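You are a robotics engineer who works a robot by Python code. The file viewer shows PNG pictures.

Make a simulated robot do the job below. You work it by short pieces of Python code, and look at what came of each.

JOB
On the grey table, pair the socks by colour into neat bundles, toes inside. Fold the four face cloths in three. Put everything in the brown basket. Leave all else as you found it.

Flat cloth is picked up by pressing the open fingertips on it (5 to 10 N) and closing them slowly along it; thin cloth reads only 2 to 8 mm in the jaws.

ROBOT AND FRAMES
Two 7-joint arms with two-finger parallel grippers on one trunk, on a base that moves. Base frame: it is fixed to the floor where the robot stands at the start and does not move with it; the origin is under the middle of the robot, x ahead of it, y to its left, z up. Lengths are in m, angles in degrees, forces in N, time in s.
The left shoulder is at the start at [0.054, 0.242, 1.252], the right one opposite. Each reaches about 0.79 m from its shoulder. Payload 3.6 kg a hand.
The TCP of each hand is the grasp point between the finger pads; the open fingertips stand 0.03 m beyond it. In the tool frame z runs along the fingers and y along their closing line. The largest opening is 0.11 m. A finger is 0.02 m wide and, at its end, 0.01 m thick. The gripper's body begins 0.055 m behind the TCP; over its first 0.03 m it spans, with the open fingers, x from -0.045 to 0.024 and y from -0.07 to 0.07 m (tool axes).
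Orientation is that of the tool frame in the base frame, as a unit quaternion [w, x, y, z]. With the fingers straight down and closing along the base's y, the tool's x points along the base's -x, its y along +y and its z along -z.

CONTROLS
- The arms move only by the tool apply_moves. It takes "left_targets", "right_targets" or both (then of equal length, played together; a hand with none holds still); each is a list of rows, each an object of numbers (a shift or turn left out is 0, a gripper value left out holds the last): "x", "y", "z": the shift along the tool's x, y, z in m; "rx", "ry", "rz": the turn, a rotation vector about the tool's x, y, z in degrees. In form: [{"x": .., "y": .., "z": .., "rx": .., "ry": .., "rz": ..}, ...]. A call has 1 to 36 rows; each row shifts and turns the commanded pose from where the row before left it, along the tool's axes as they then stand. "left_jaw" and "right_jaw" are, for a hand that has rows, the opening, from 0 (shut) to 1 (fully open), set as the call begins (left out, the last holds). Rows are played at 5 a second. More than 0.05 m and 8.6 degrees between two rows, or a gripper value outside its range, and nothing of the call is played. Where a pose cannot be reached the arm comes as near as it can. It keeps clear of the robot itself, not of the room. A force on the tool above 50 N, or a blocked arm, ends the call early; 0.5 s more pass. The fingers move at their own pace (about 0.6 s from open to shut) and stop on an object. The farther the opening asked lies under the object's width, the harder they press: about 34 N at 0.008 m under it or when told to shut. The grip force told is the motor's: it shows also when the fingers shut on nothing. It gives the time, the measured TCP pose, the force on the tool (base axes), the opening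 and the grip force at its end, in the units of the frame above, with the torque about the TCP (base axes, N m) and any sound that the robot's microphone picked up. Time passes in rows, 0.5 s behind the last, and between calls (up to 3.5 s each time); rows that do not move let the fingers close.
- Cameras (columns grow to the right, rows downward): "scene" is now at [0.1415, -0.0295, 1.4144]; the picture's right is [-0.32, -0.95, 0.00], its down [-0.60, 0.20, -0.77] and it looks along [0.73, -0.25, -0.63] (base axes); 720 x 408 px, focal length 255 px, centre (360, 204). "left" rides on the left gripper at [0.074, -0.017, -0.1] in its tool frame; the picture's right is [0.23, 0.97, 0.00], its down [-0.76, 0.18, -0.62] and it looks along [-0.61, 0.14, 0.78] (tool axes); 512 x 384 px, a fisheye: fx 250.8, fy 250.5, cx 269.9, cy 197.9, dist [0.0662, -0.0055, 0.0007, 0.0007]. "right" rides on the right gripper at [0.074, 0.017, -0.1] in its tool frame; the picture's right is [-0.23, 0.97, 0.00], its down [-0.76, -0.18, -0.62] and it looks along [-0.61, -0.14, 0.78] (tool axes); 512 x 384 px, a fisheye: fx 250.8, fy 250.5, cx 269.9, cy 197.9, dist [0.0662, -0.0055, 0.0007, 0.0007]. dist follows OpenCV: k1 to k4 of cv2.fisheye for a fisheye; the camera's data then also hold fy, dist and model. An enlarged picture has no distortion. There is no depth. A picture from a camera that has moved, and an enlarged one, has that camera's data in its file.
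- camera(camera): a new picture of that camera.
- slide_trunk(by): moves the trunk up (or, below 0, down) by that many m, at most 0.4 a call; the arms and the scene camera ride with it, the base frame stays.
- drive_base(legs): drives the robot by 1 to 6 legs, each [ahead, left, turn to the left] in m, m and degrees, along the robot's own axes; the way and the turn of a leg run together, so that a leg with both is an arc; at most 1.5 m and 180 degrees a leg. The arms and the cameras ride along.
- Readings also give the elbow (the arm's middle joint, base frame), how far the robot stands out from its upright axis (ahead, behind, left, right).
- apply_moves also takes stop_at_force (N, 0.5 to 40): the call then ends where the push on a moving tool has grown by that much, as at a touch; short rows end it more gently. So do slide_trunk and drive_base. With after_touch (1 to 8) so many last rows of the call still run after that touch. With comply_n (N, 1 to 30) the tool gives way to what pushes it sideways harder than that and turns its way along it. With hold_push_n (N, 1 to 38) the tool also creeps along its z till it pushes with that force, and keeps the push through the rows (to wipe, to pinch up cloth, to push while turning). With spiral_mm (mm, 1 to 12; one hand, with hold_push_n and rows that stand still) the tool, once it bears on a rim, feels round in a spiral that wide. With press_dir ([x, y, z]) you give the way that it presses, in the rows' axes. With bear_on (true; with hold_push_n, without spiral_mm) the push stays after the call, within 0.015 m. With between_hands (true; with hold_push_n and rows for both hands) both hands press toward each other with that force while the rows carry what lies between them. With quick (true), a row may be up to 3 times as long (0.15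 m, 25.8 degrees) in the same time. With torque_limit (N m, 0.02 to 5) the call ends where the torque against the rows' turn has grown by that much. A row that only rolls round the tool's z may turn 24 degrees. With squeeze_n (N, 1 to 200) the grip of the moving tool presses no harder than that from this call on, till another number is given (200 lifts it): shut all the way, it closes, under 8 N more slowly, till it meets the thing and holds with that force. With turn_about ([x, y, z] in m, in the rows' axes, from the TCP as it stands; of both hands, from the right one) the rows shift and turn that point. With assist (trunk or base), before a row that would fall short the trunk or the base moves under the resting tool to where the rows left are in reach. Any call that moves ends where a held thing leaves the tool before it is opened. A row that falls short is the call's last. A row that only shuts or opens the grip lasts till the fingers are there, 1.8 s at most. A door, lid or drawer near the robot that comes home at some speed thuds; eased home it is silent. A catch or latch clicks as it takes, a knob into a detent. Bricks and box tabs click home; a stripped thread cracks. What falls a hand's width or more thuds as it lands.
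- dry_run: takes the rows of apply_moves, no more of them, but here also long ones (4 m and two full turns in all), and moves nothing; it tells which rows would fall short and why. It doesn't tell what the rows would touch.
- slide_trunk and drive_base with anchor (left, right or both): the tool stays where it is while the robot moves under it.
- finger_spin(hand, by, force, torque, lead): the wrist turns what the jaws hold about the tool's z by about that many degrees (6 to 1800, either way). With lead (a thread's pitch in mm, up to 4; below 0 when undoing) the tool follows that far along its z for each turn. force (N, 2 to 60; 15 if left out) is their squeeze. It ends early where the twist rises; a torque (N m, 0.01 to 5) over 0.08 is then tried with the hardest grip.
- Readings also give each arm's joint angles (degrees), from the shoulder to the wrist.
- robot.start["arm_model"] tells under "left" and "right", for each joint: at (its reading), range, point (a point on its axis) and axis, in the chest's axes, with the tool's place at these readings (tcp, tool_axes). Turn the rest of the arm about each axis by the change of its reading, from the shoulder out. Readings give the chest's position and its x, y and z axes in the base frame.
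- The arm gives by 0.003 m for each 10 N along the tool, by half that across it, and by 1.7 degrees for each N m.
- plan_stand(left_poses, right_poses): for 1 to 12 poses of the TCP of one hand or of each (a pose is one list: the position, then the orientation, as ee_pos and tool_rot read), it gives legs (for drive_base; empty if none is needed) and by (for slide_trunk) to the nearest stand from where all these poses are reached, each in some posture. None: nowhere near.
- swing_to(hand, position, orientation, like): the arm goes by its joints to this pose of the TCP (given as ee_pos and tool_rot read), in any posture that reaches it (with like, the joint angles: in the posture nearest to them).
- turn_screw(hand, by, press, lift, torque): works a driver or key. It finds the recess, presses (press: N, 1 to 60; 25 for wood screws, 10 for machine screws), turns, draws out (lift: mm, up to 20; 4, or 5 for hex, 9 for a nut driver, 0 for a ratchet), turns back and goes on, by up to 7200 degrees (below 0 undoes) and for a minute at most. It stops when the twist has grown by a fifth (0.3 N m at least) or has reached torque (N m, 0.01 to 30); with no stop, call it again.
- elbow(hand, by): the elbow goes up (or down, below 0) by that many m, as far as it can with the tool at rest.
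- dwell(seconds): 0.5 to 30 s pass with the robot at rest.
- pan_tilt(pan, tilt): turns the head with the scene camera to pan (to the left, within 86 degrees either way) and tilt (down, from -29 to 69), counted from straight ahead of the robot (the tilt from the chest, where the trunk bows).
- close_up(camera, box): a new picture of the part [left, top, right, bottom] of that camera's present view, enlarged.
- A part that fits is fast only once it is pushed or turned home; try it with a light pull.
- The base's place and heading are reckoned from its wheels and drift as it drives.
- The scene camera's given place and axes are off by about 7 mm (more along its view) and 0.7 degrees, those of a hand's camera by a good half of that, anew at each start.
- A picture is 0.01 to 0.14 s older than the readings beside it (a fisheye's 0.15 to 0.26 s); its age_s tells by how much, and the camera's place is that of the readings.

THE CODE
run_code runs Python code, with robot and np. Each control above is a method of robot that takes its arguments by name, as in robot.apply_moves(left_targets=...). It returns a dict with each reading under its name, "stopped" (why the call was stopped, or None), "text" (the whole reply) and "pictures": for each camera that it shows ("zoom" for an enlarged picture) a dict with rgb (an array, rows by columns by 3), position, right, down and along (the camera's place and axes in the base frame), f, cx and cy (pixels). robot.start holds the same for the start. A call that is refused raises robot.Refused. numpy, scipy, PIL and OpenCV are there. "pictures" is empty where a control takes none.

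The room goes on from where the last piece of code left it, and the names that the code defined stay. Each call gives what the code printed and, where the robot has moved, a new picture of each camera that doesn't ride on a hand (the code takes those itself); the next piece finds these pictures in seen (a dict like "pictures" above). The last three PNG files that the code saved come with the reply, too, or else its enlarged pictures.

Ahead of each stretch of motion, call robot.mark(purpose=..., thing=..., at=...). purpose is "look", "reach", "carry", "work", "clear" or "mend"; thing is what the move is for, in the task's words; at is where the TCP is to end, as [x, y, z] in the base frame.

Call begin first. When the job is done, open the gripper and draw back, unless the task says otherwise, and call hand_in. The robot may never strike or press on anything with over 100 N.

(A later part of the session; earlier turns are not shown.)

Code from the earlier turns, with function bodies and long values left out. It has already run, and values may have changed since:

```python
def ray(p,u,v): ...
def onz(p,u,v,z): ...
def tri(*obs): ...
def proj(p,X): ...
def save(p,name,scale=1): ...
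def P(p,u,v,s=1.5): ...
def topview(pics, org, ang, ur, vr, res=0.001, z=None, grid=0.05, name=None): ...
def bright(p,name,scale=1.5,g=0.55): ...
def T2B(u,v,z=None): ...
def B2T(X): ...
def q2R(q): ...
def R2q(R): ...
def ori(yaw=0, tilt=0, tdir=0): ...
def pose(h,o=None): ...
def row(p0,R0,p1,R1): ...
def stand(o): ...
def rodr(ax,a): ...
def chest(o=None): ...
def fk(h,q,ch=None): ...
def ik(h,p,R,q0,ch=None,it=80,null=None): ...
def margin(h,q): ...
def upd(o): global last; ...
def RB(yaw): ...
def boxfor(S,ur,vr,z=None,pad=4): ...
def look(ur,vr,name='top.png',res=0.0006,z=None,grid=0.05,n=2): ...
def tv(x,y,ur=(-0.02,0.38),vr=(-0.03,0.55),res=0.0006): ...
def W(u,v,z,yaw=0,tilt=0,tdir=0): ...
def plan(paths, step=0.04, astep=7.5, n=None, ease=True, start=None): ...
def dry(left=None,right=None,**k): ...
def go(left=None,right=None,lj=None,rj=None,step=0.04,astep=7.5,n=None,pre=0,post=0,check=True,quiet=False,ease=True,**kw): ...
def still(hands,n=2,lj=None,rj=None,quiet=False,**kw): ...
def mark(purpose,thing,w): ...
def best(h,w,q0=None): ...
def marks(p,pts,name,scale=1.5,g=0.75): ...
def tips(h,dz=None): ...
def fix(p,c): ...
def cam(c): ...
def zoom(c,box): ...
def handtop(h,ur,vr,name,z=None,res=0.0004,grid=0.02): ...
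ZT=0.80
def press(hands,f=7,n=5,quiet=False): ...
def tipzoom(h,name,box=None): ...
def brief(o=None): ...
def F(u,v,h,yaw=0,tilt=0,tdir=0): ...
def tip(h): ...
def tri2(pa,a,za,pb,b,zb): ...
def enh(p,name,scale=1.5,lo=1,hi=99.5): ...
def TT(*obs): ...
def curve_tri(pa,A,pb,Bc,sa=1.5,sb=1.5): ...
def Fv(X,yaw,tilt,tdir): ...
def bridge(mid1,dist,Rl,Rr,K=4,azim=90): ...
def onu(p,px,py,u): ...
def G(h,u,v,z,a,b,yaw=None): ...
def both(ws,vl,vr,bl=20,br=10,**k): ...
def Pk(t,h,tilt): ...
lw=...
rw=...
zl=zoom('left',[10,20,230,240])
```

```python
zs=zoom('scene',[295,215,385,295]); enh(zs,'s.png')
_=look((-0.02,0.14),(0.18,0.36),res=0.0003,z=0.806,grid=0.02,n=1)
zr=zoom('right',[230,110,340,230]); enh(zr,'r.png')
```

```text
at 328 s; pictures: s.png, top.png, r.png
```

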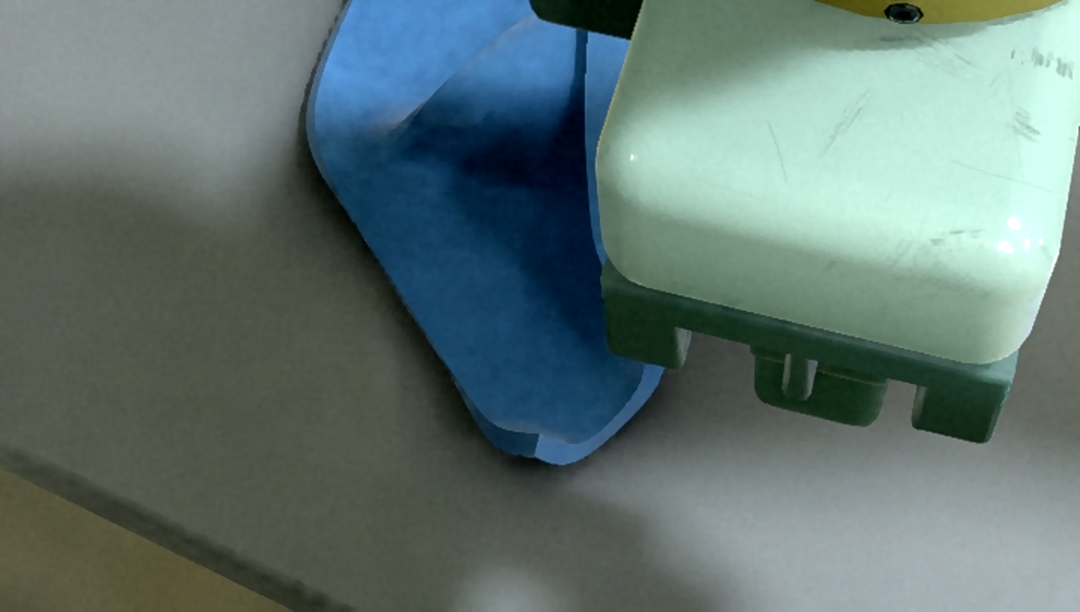

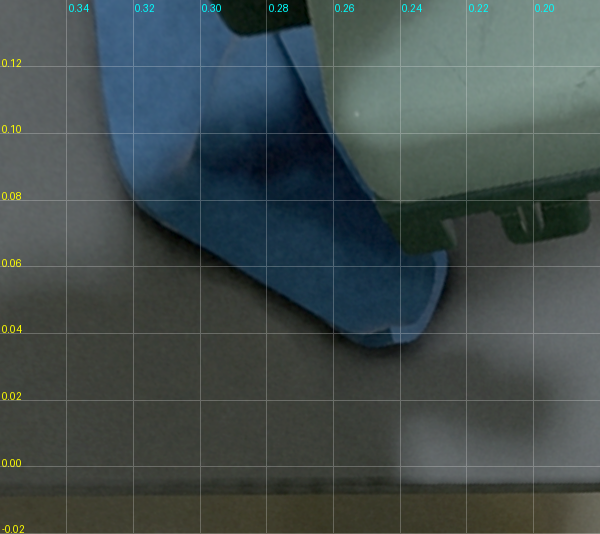

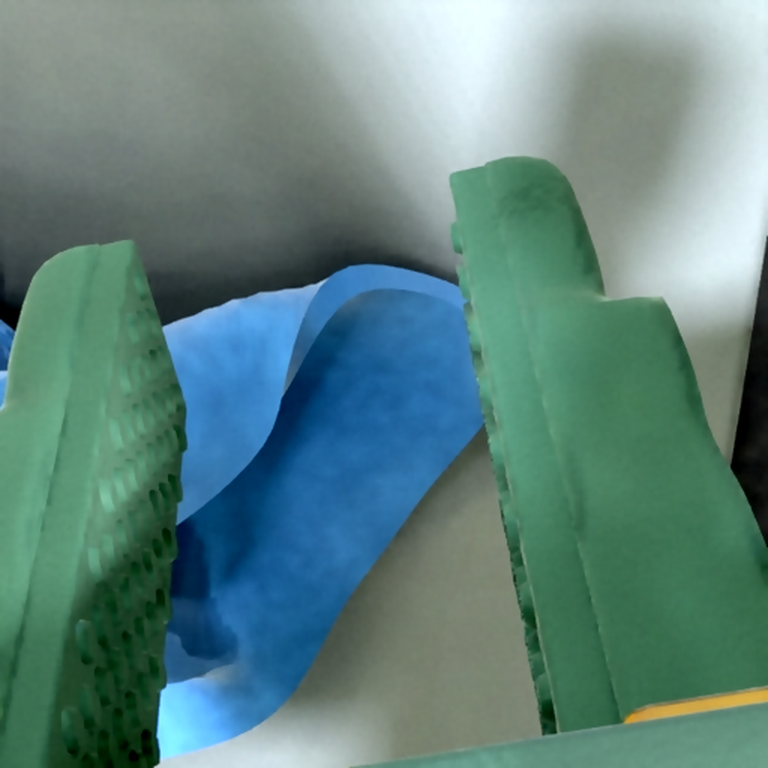

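```python
o=go(left=[F(0.215,0.332,0.04,-176),F(0.215,0.328,0.013,-176)],right=[F(0.039,0.242,0.045,105),F(0.038,0.246,0.013,105)],step=0.022,quiet=True)
press(['left','right'],f=7,n=4)
tipzoom('right','r1.png')
o=still(['left','right'],n=4,lj=0,rj=0,hold_push_n=7,squeeze_n=30)
tipzoom('left','l.png'); tipzoom('right','r.png');
```

```text
left T [0.2153 0.327  0.8354] w 0.0292 gf 0.0 F [-0.8, 1.0, 6.3] q [  99   33  -84  102  121 -113  -82] el [0.04 0.55 1.01]
right T [0.0387 0.2459 0.8333] w 0.0286 gf 0.0 F [-0.9, 0.0, 5.1] q [ 116   -5 -101  109  122  -91   46] el [ 0.17 -0.    1.09]
t 331.2 stopped None
left T [0.2151 0.3266 0.835 ] w 0.0034 gf 33.8 F [-0.4, -0.6, 7.3] q [  99   34  -84  102  121 -113  -82] el [0.03 0.55 1.01]
right T [0.0384 0.246  0.8334] w 0.0027 gf 34.1 F [0.9, -0.7, 6.5] q [ 116   -6 -101  110  121  -91   46] el [ 0.17 -0.    1.09]
t 333.0 stopped None
at 333 s; pictures: scene, r1.png, l.png, r.png
```

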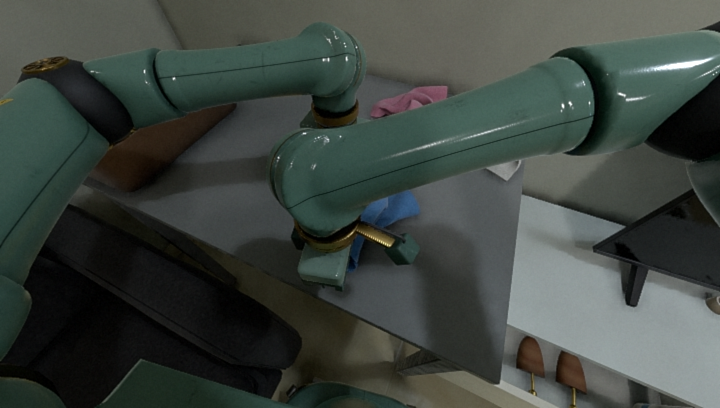

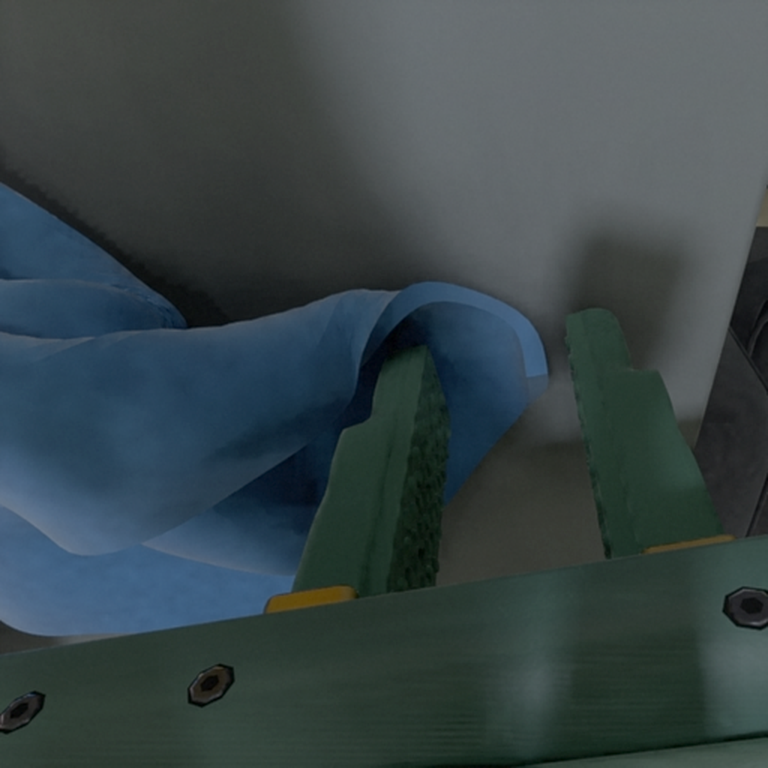

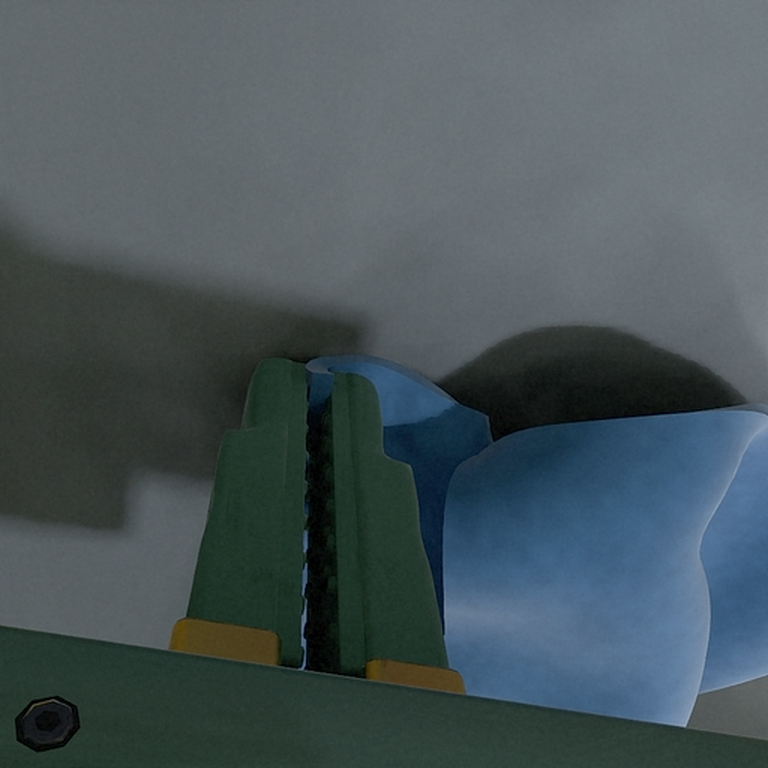

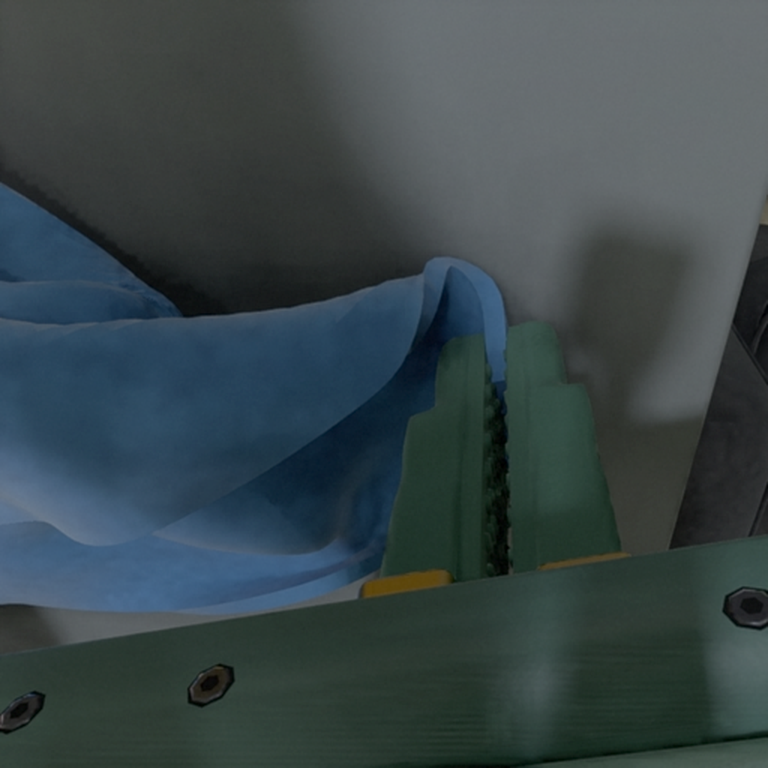

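```python
def pair(mid,az,dist,yl,yr,a,bl,br):
    d=np.array([np.cos(np.radians(az)),np.sin(np.radians(az)),0])*dist/2; l_=np.array(mid)+d; r_=np.array(mid)-d
    return G('left',*l_,a,bl,yl),G('right',*r_,a,br,yr)
ps=[pair((0.135,0.275,0.08),35,0.198,-160,103,0,0,3),pair((0.18,0.24,0.20),62,0.204,-125,97,15,5,12),pair((0.26,0.205,0.285),90,0.213,-90,90,28,10,22)]
mark('work','blue cloth',ps[-1][0])
o=go(left=[p[0] for p in ps],right=[p[1] for p in ps],step=0.032,post=3)
zs=zoom('scene',[230,0,590,204]); marks(zs,[],'s.png'); marks(cam('left'),[],'l.png'); marks(cam('right'),[],'r.png');
```

```text
left T [0.2465 0.3152 1.1085] w 0.0027 gf 33.6 F [-1.5, -1.4, 1.6] q [ 137   37  -86  100  131 -100   -3] el [-0.01  0.56  1.18]
right T [0.2489 0.0897 1.1075] w 0.0027 gf 34.2 F [-0.6, 1.2, 0.0] q [ 135   39  -81  112  127 -102   28] el [ 0.14 -0.25  1.17]
t 336.5 stopped None
at 338 s; pictures: scene, s.png, l.png, r.png
```

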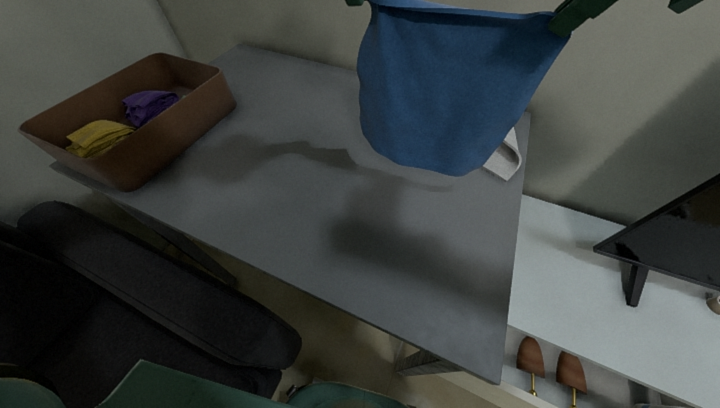

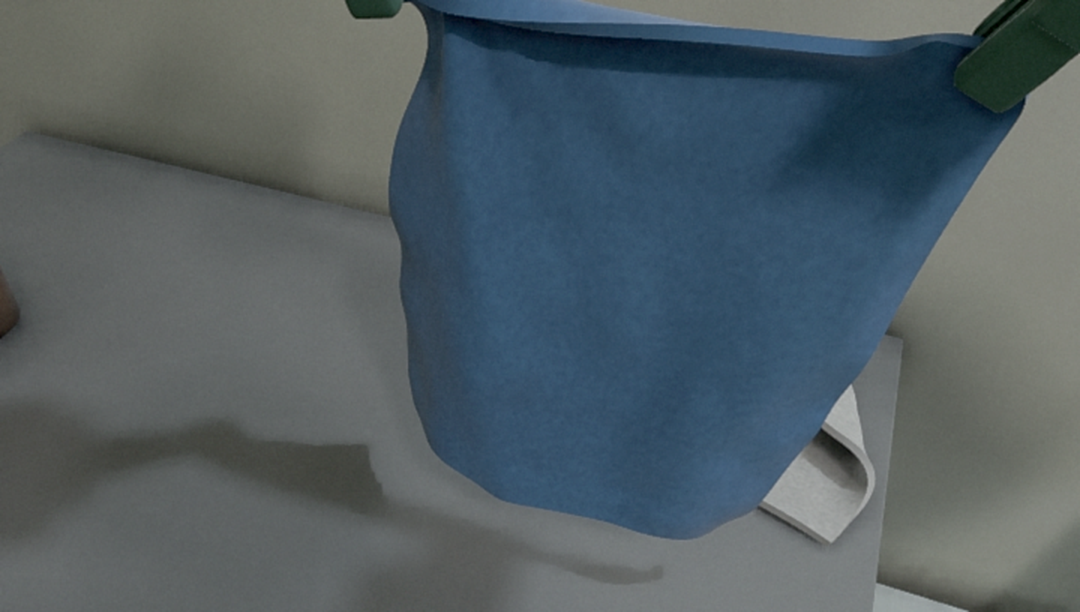

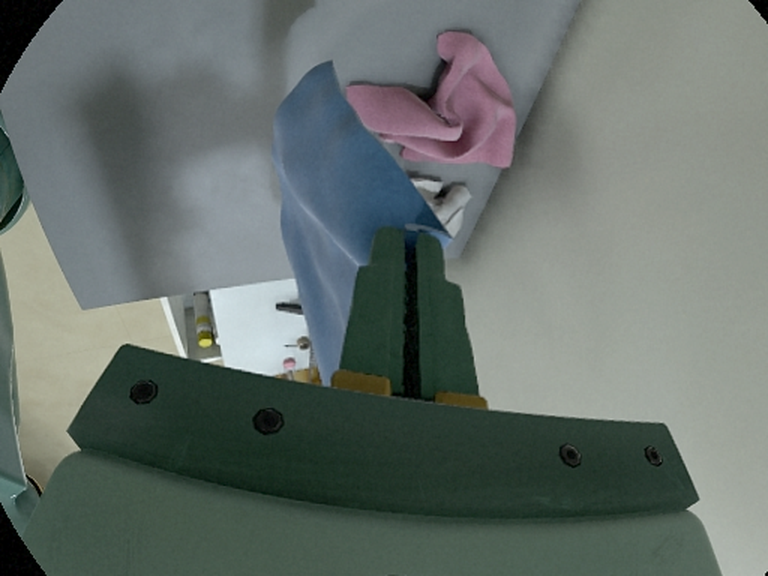

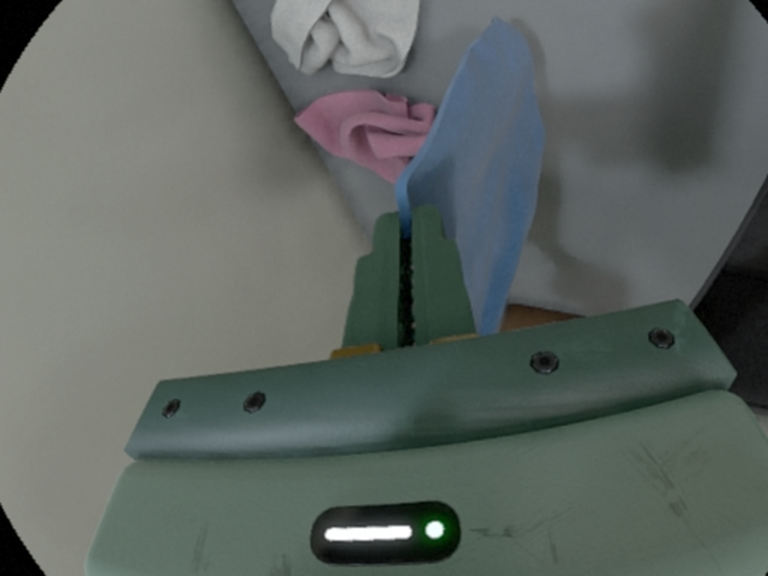

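```python
enh(zoom('left',[210,90,340,220]),'l.png'); enh(zoom('scene',[335,0,425,51]),'s.png'); enh(zoom('right',[210,70,360,220]),'r.png')
print(tip('left'),tip('right'))
```

```text
[0.2604 0.3106 0.2823] [0.2619 0.0996 0.2824]
at 339 s; pictures: l.png, s.png, r.png
```

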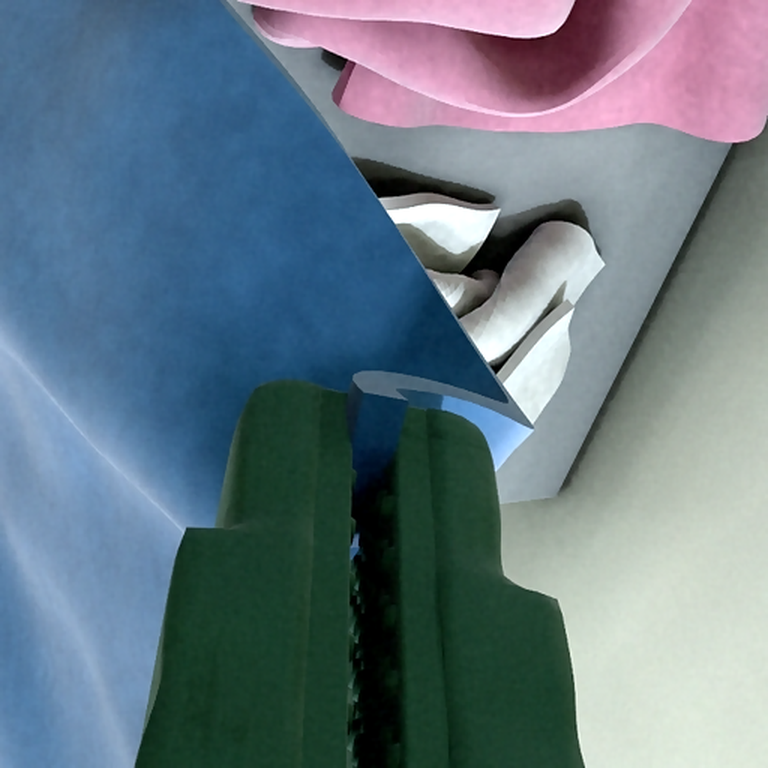

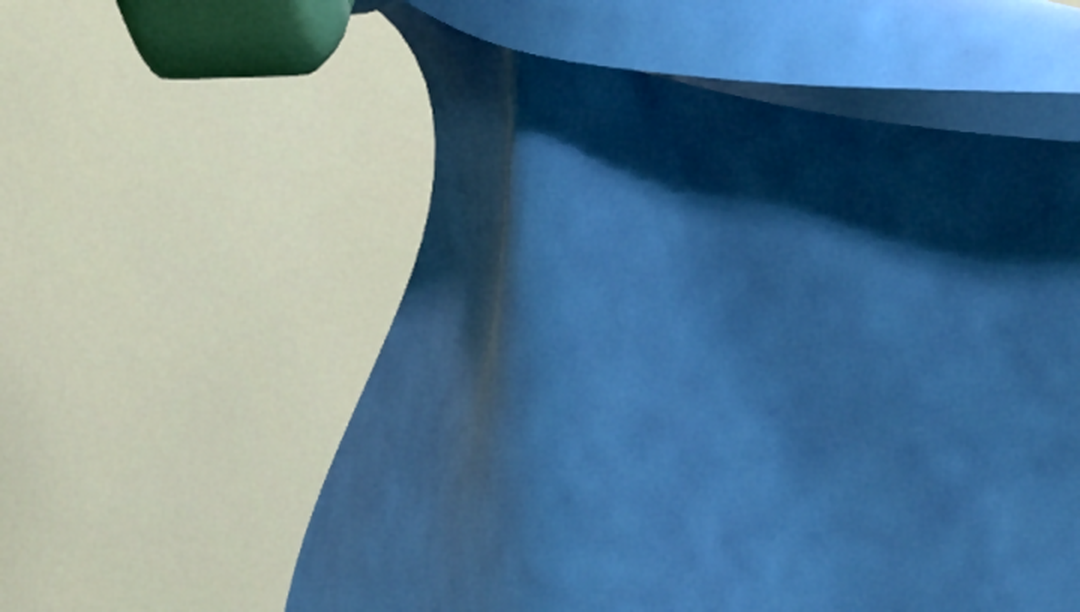

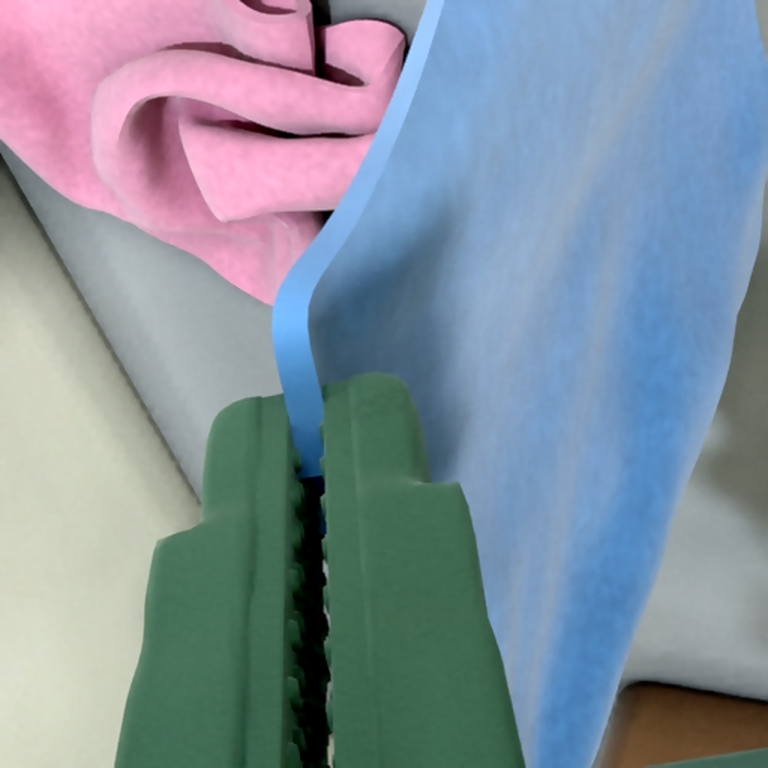

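```python
p=pair((0.275,0.205,0.275),90,0.226,-90,90,24,10,22)
o=go(left=[p[0]],right=[p[1]],step=0.008,post=3)
zs=zoom('scene',[230,0,590,204]); marks(zs,[],'s.png'); marks(cam('left'),[],'l.png'); enh(zoom('left',[210,90,340,220]),'l2.png')
```

```text
left T [0.2627 0.321  1.1013] w 0.0027 gf 33.8 F [-3.9, -5.3, 1.6] q [ 135   35  -87   94  134 -102   -6] el [0.   0.55 1.18]
right T [0.2628 0.0832 1.1005] w 0.0027 gf 34.2 F [2.0, 4.9, -0.4] q [ 133   40  -80  109  129 -101   25] el [ 0.14 -0.25  1.16]
t 340.8 stopped None
at 342 s; pictures: scene, s.png, l.png, l2.png
```

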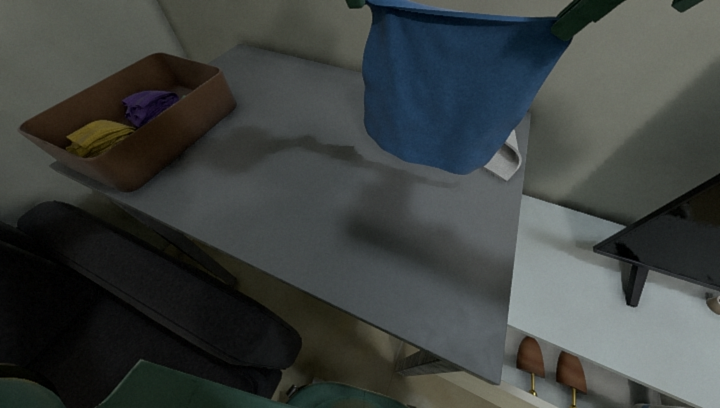

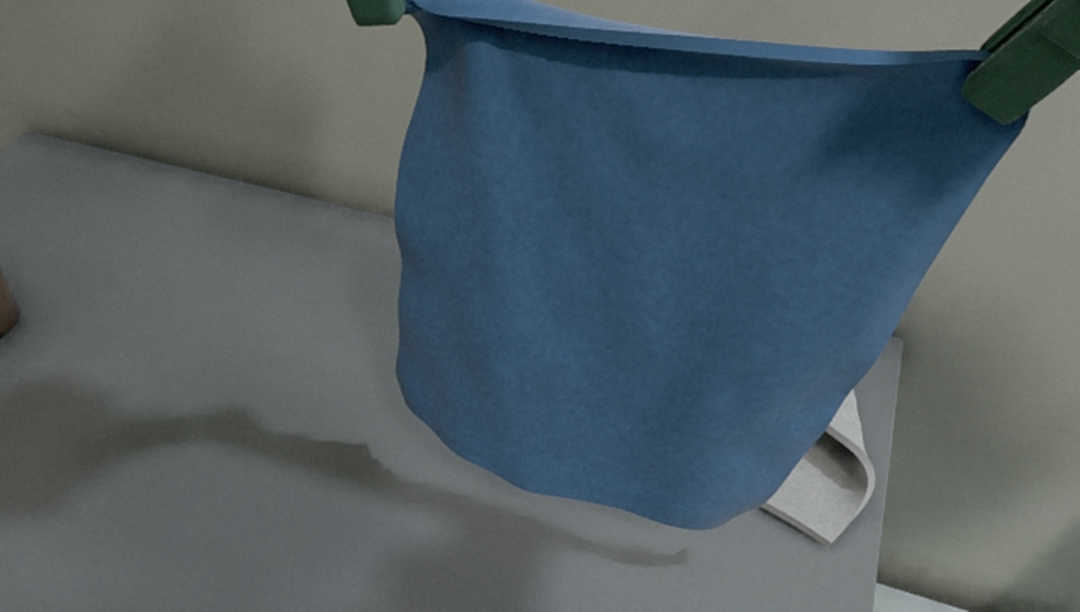

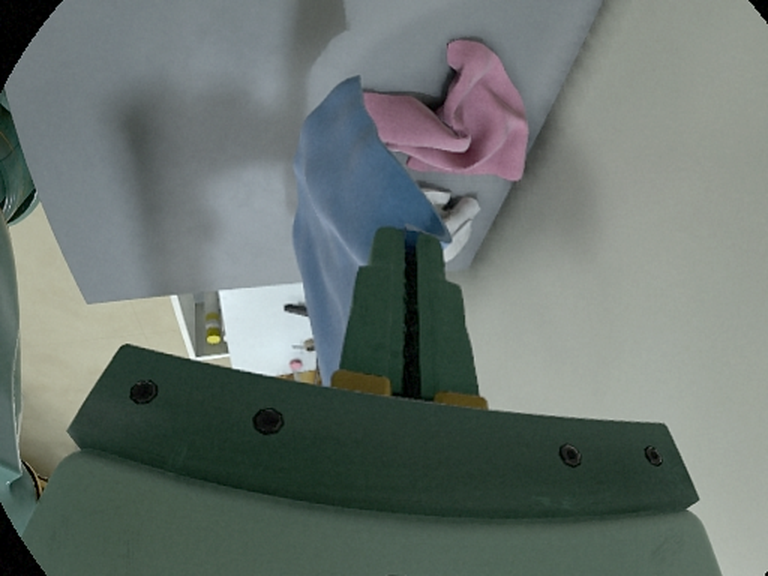

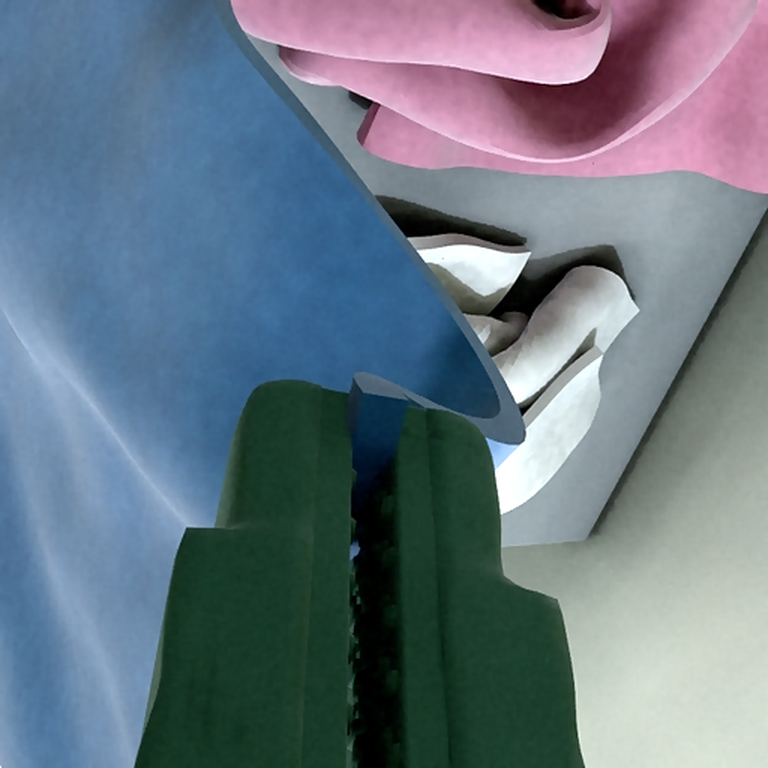

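```python
print(brief() if callable(brief) else brief)
p=cam('scene')
from PIL import Image
Image.fromarray(p['rgb']).resize((1440,816)).save('s.png')
pl=cam('left'); pr=cam('right')
Image.fromarray(np.hstack([pl['rgb'],pr['rgb']])).resize((1536,576)).save('h.png')
```

```text
left T [0.2627 0.321  1.1013] w 0.0027 gf 33.8 F [-3.9, -5.3, 1.6] q [ 135   35  -87   94  134 -102   -6] el [0.   0.55 1.18]
right T [0.2628 0.0832 1.1005] w 0.0027 gf 34.2 F [2.0, 4.9, -0.4] q [ 133   40  -80  109  129 -101   25] el [ 0.14 -0.25  1.16]
t 340.8 stopped None
None
at 342 s; pictures: s.png, h.png
```

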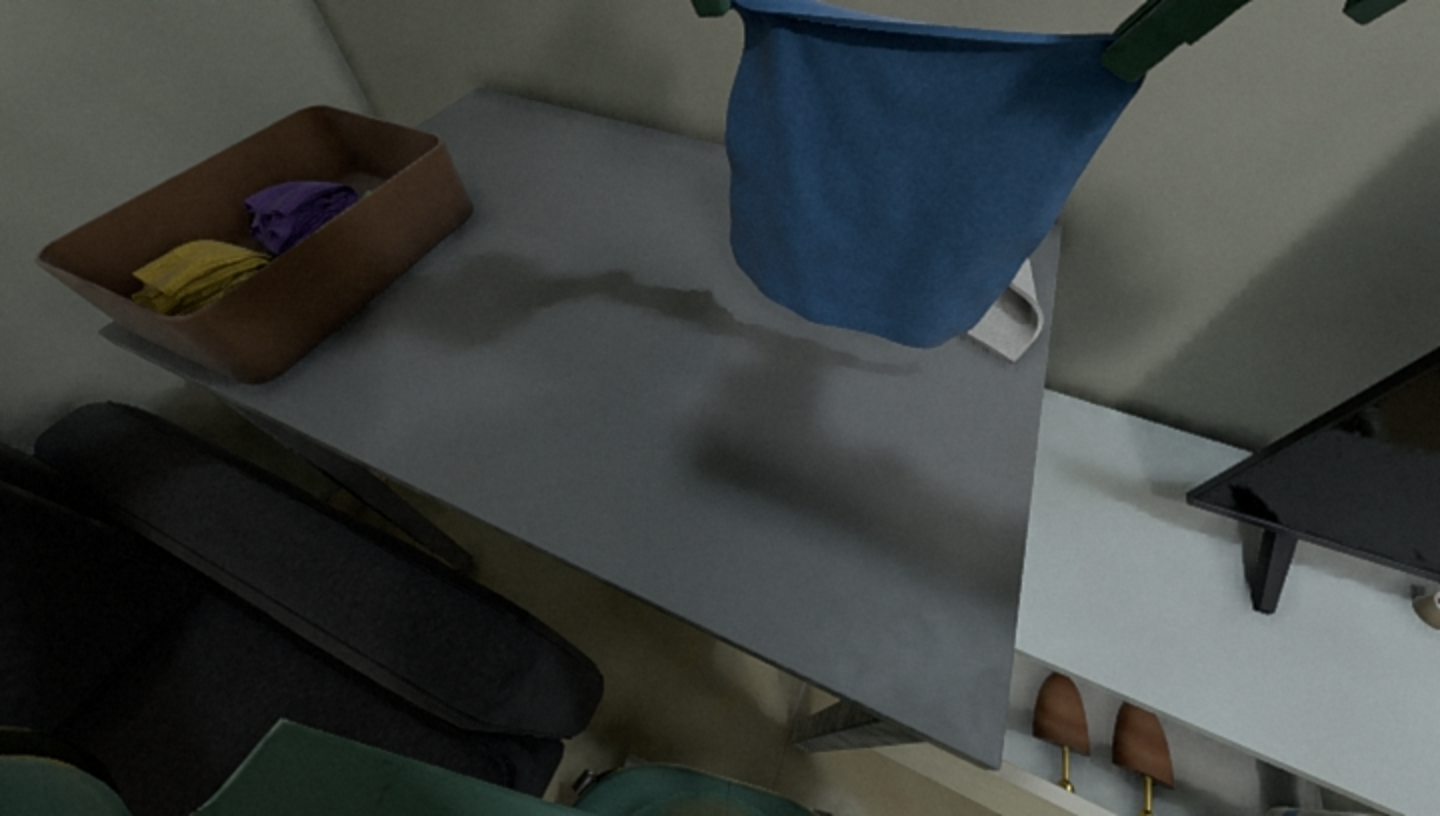

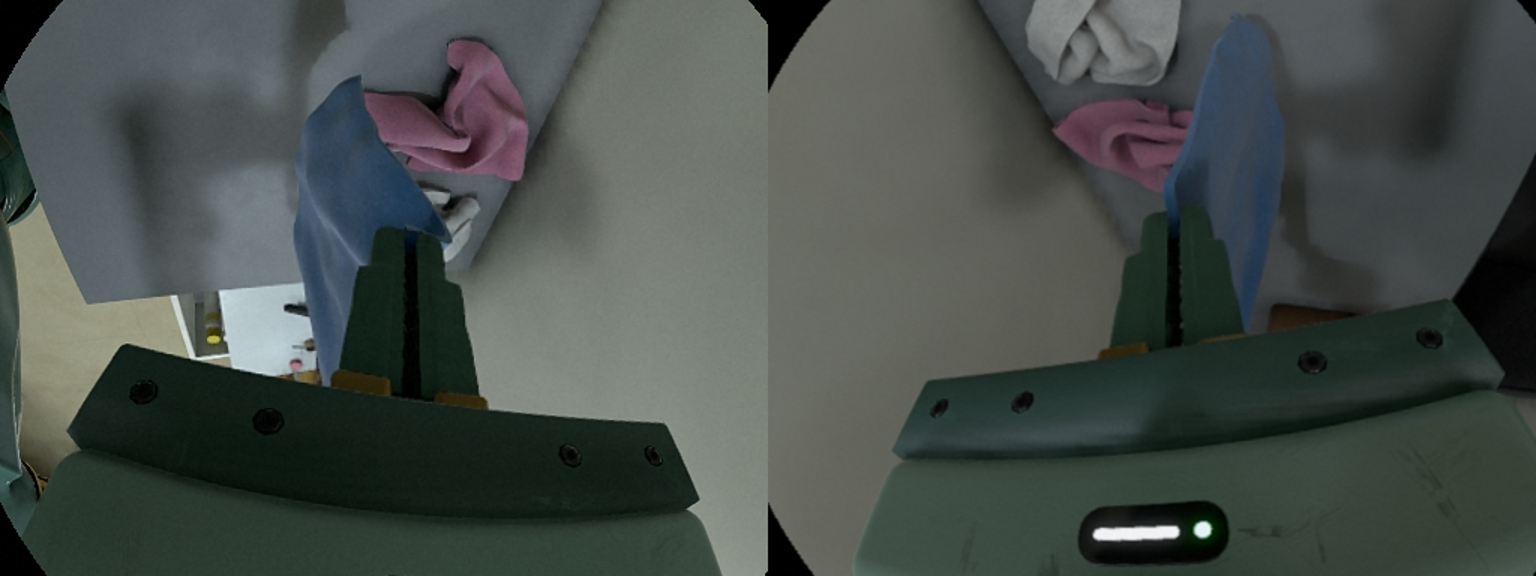

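```python
z1=zoom('left',[170,30,350,200]); z2=zoom('scene',[330,0,590,190]); z3=zoom('right',[200,0,400,220])
for z,n in ((z1,'a.png'),(z2,'b.png'),(z3,'c.png')): enh(z,n)
```

```text
at 342 s; pictures: a.png, b.png, c.png
```

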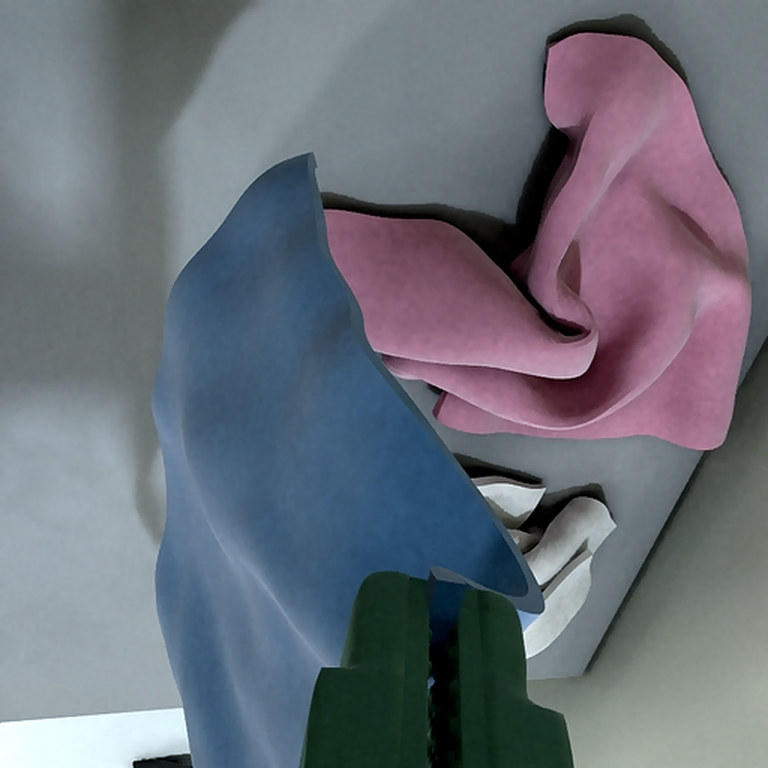

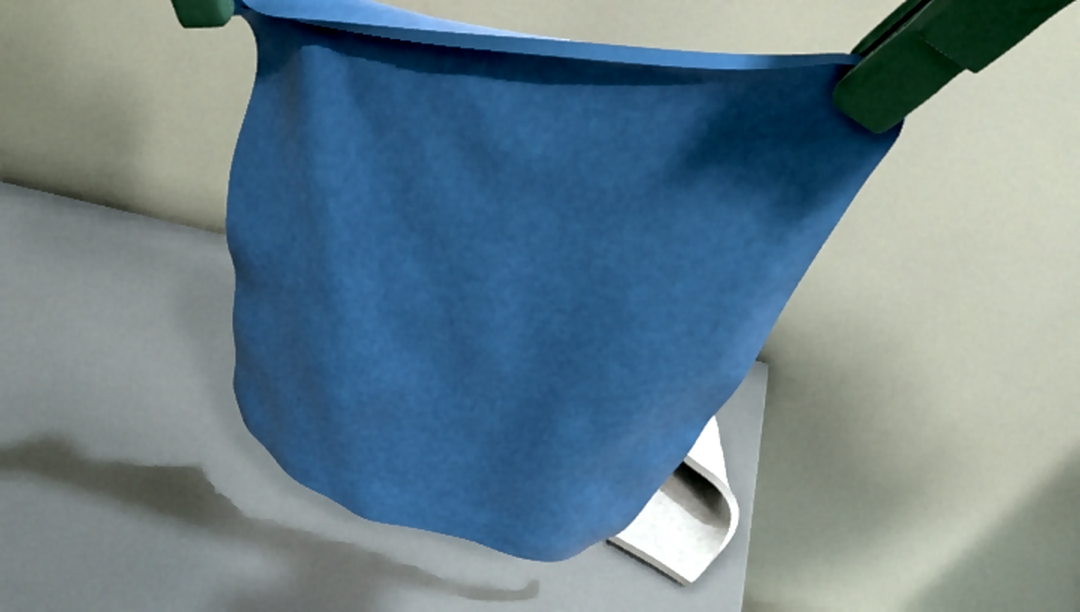

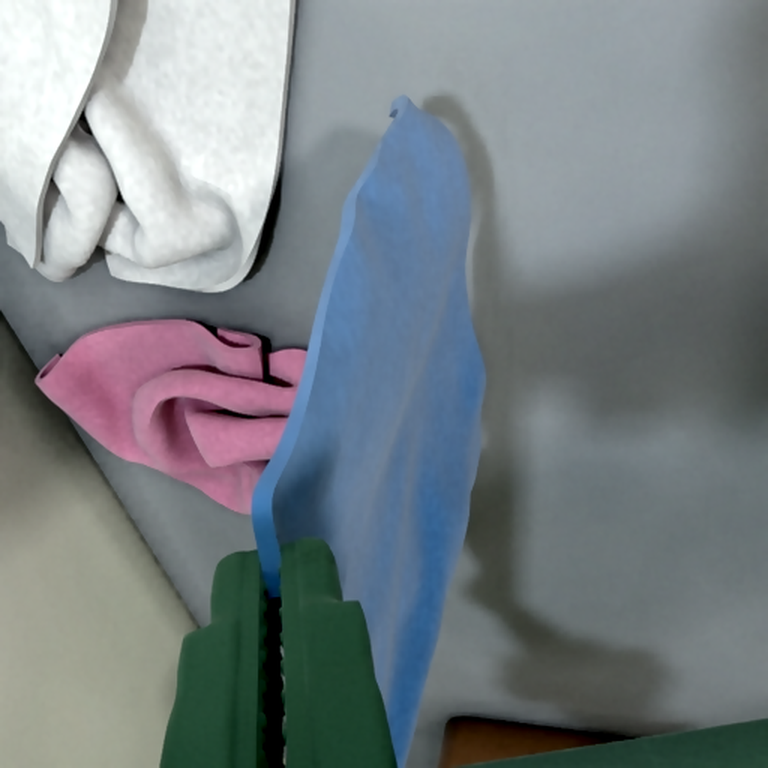

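```python
mark('work','blue face cloth',G('left',0.135,0.312,0.108,10,10))
o=both([(0.288,0.25,25),(0.268,0.213,24),(0.205,0.158,18),(0.135,0.108,10)],0.312,0.098,bl=10,br=22,step=0.022)
z1=zoom('left',[130,10,400,230]); z2=zoom('scene',[270,80,580,320]); z3=zoom('right',[130,10,400,230])
for z,n in ((z1,'a.png'),(z2,'b.png'),(z3,'c.png')): enh(z,n)
```

```text
left T [0.1296 0.3195 0.9381] w 0.0027 gf 34.5 F [-1.3, -2.1, 0.8] q [126  49 -95 129 126 -92   8] el [-0.03  0.61  1.12]
right T [0.1298 0.0846 0.9355] w 0.0027 gf 33.9 F [-0.1, 1.4, 0.0] q [118  45 -86 140 114 -87  44] el [ 0.15 -0.27  1.1 ]
t 345.0 stopped None
at 345 s; pictures: scene, a.png, b.png, c.png
```

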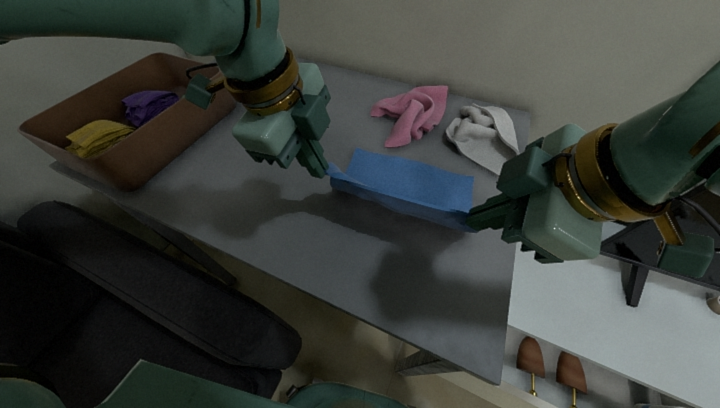

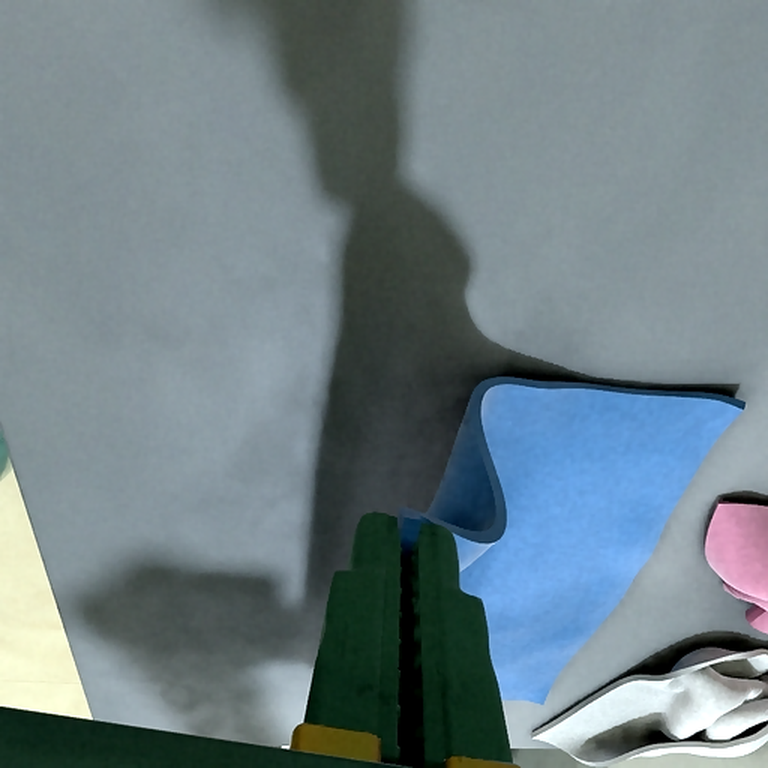

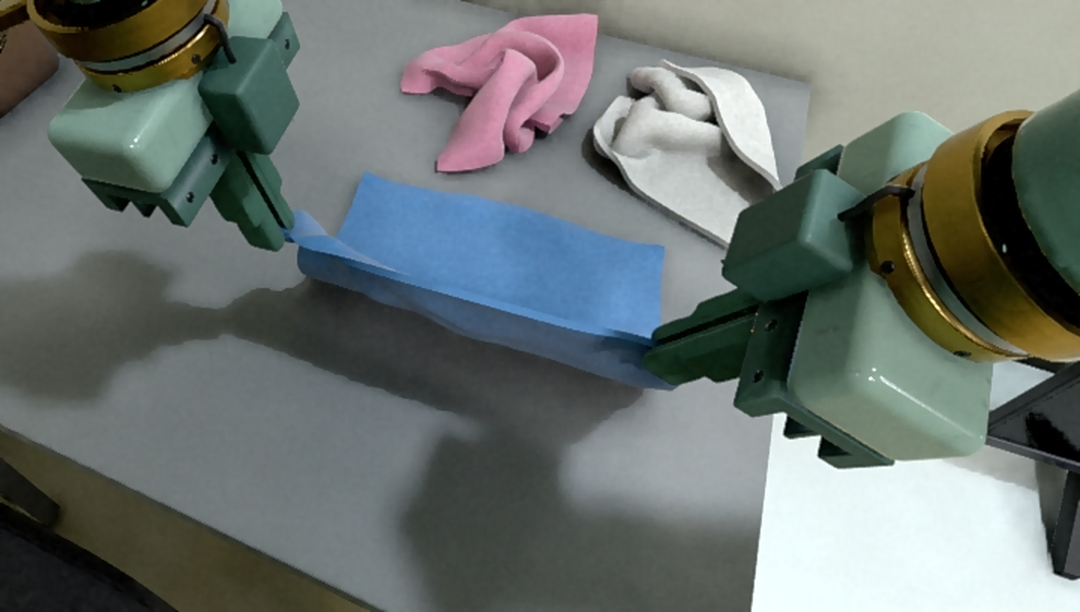

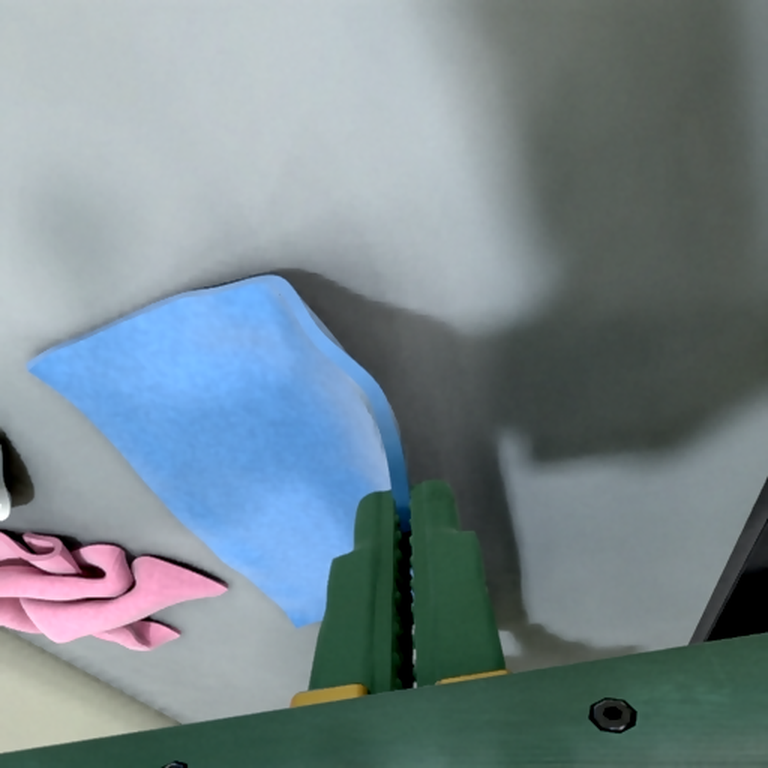

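```python
pics,raw=look((0.05,0.45),(0.0,0.42),n=2)
for nm,(x,y) in dict(fl=(367,173),fr=(664,246)).items():
    print(nm,B2T(onz(z2,x/1.5,y/1.5,ZT+0.003)))
print('L',B2T(onz(z1,745/1.5,403/1.5,ZT+0.004)),B2T(onz(z1,543/1.5,703/1.5,ZT+0.004)))
print('R',B2T(onz(z3,30/1.5,367/1.5,ZT+0.004)),B2T(onz(z3,297/1.5,627/1.5,ZT+0.004)))
print(TT(P(z2,367,173),P(z1,745,403),P(z3,297,627)),TT(P(z2,664,246),P(z1,543,703),P(z3,30,367)))
print(tip('left'),tip('right'))
```

```text
fl [0.3032 0.3362 0.803 ]
fr [0.3254 0.0927 0.803 ]
L [0.3103 0.331  0.804 ] [0.3321 0.0695 0.804 ]
R [0.3153 0.0922 0.804 ] [0.2997 0.3456 0.804 ]
(array([0.2964, 0.3341, 0.0116]), [0.0019, 0.0044, 0.0032]) (array([0.3144, 0.0917, 0.0127]), [0.0027, 0.0054, 0.0062])
[0.1349 0.3146 0.109 ] [0.1348 0.0955 0.108 ]
at 345 s; pictures: top.png
```

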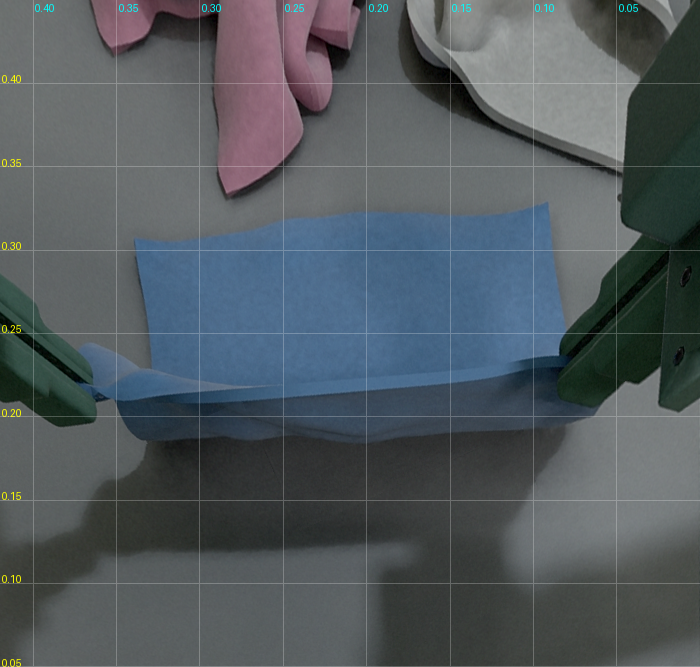

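```python
WL=[G('left',0.100,0.311,0.080,-3,10,-88),G('left',0.126,0.314,0.072,-12,10,-87),G('left',0.160,0.318,0.052,-25,10,-86),G('left',0.184,0.321,0.021,-35,10,-86)]
WR=[G('right',0.116,0.097,0.080,0,20,92),G('right',0.143,0.100,0.072,-4,18,93),G('right',0.177,0.104,0.052,-14,16,94),G('right',0.198,0.107,0.021,-25,15,94)]
mark('work','blue face cloth',WL[-1])
o=go(left=WL,right=WR,step=0.02)
z1=zoom('left',[130,30,400,250]); z2=zoom('scene',[270,80,580,320]); z3=zoom('right',[130,30,400,250])
for z,n in ((z1,'a.png'),(z2,'b.png'),(z3,'c.png')): enh(z,n)
```

```text
Traceback (most recent call last):
  File "code102", line 4, in <module>
    o=go(left=WL,right=WR,step=0.02)
  File "code17", line 44, in go
    if 'every row is in reach' not in o['text']: raise RuntimeError(o['text'])
                                                 ^^^^^^^^^^^^^^^^^^^^^^^^^^^^^
RuntimeError: left hand would fall short: row 9, 10 (row 9: joint 5 at its end (1 is at the shoulder); short by 0.008 m and 2.0 degrees; another posture of the arm reaches the last pose; with assist the robot looks for a place from which the rows are in reach)
at 345 s; pictures: scene
```

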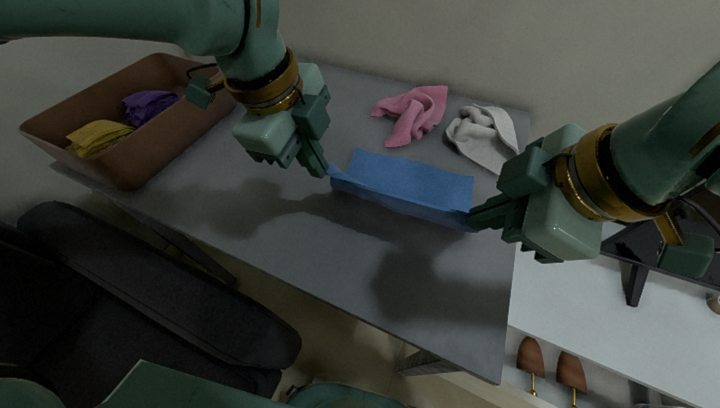

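```python
for a,b in ((-30,10),(-26,10),(-30,18),(-35,18),(-35,24),(-30,24)):
    WL=[G('left',0.100,0.311,0.080,-3,10+(b-10)*0.25,-88),G('left',0.126,0.314,0.072,a*0.35,10+(b-10)*0.5,-87),G('left',0.160,0.318,0.052,a*0.7,10+(b-10)*0.75,-86),G('left',0.184,0.321,0.021,a,b,-86)]
    print(a,b,dry(WL,WR))
```

```text
DRY: every row is in reach
-30 10 every row is in reach
DRY: every row is in reach
-26 10 every row is in reach
DRY: every row is in reach
-30 18 every row is in reach
DRY: left hand would fall short: row 4 (row 4: joint 5 at its end (1 is at the shoulder); short by 0.009 m and 2.0 degrees; another posture of the arm reaches the last pose; with assist the robot looks for a place from which the rows are in reach)
-35 18 left hand would fall short: row 4 (row 4: joint 5 at its end (1 is at the shoulder); short by 0.009 m and 2.0 degrees; another posture of the arm reaches the last pose; with assist the robot looks for a place from which the rows are in reach)
DRY: left hand would fall short: row 4 (row 4: joint 5 at its end (1 is at the shoulder); short by 0.006 m and 2.0 degrees; another posture of the arm reaches the last pose; with assist the robot looks for a place from which the rows are in reach)
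-35 24 left hand would fall short: row 4 (row 4: joint 5 at its end (1 is at the shoulder); short by 0.006 m and 2.0 degrees; another posture of the arm reaches the last pose; with assist the robot looks for a place from which the rows are in reach)
DRY: every row is in reach
-30 24 every row is in reach
at 345 s; pictures: scene
```

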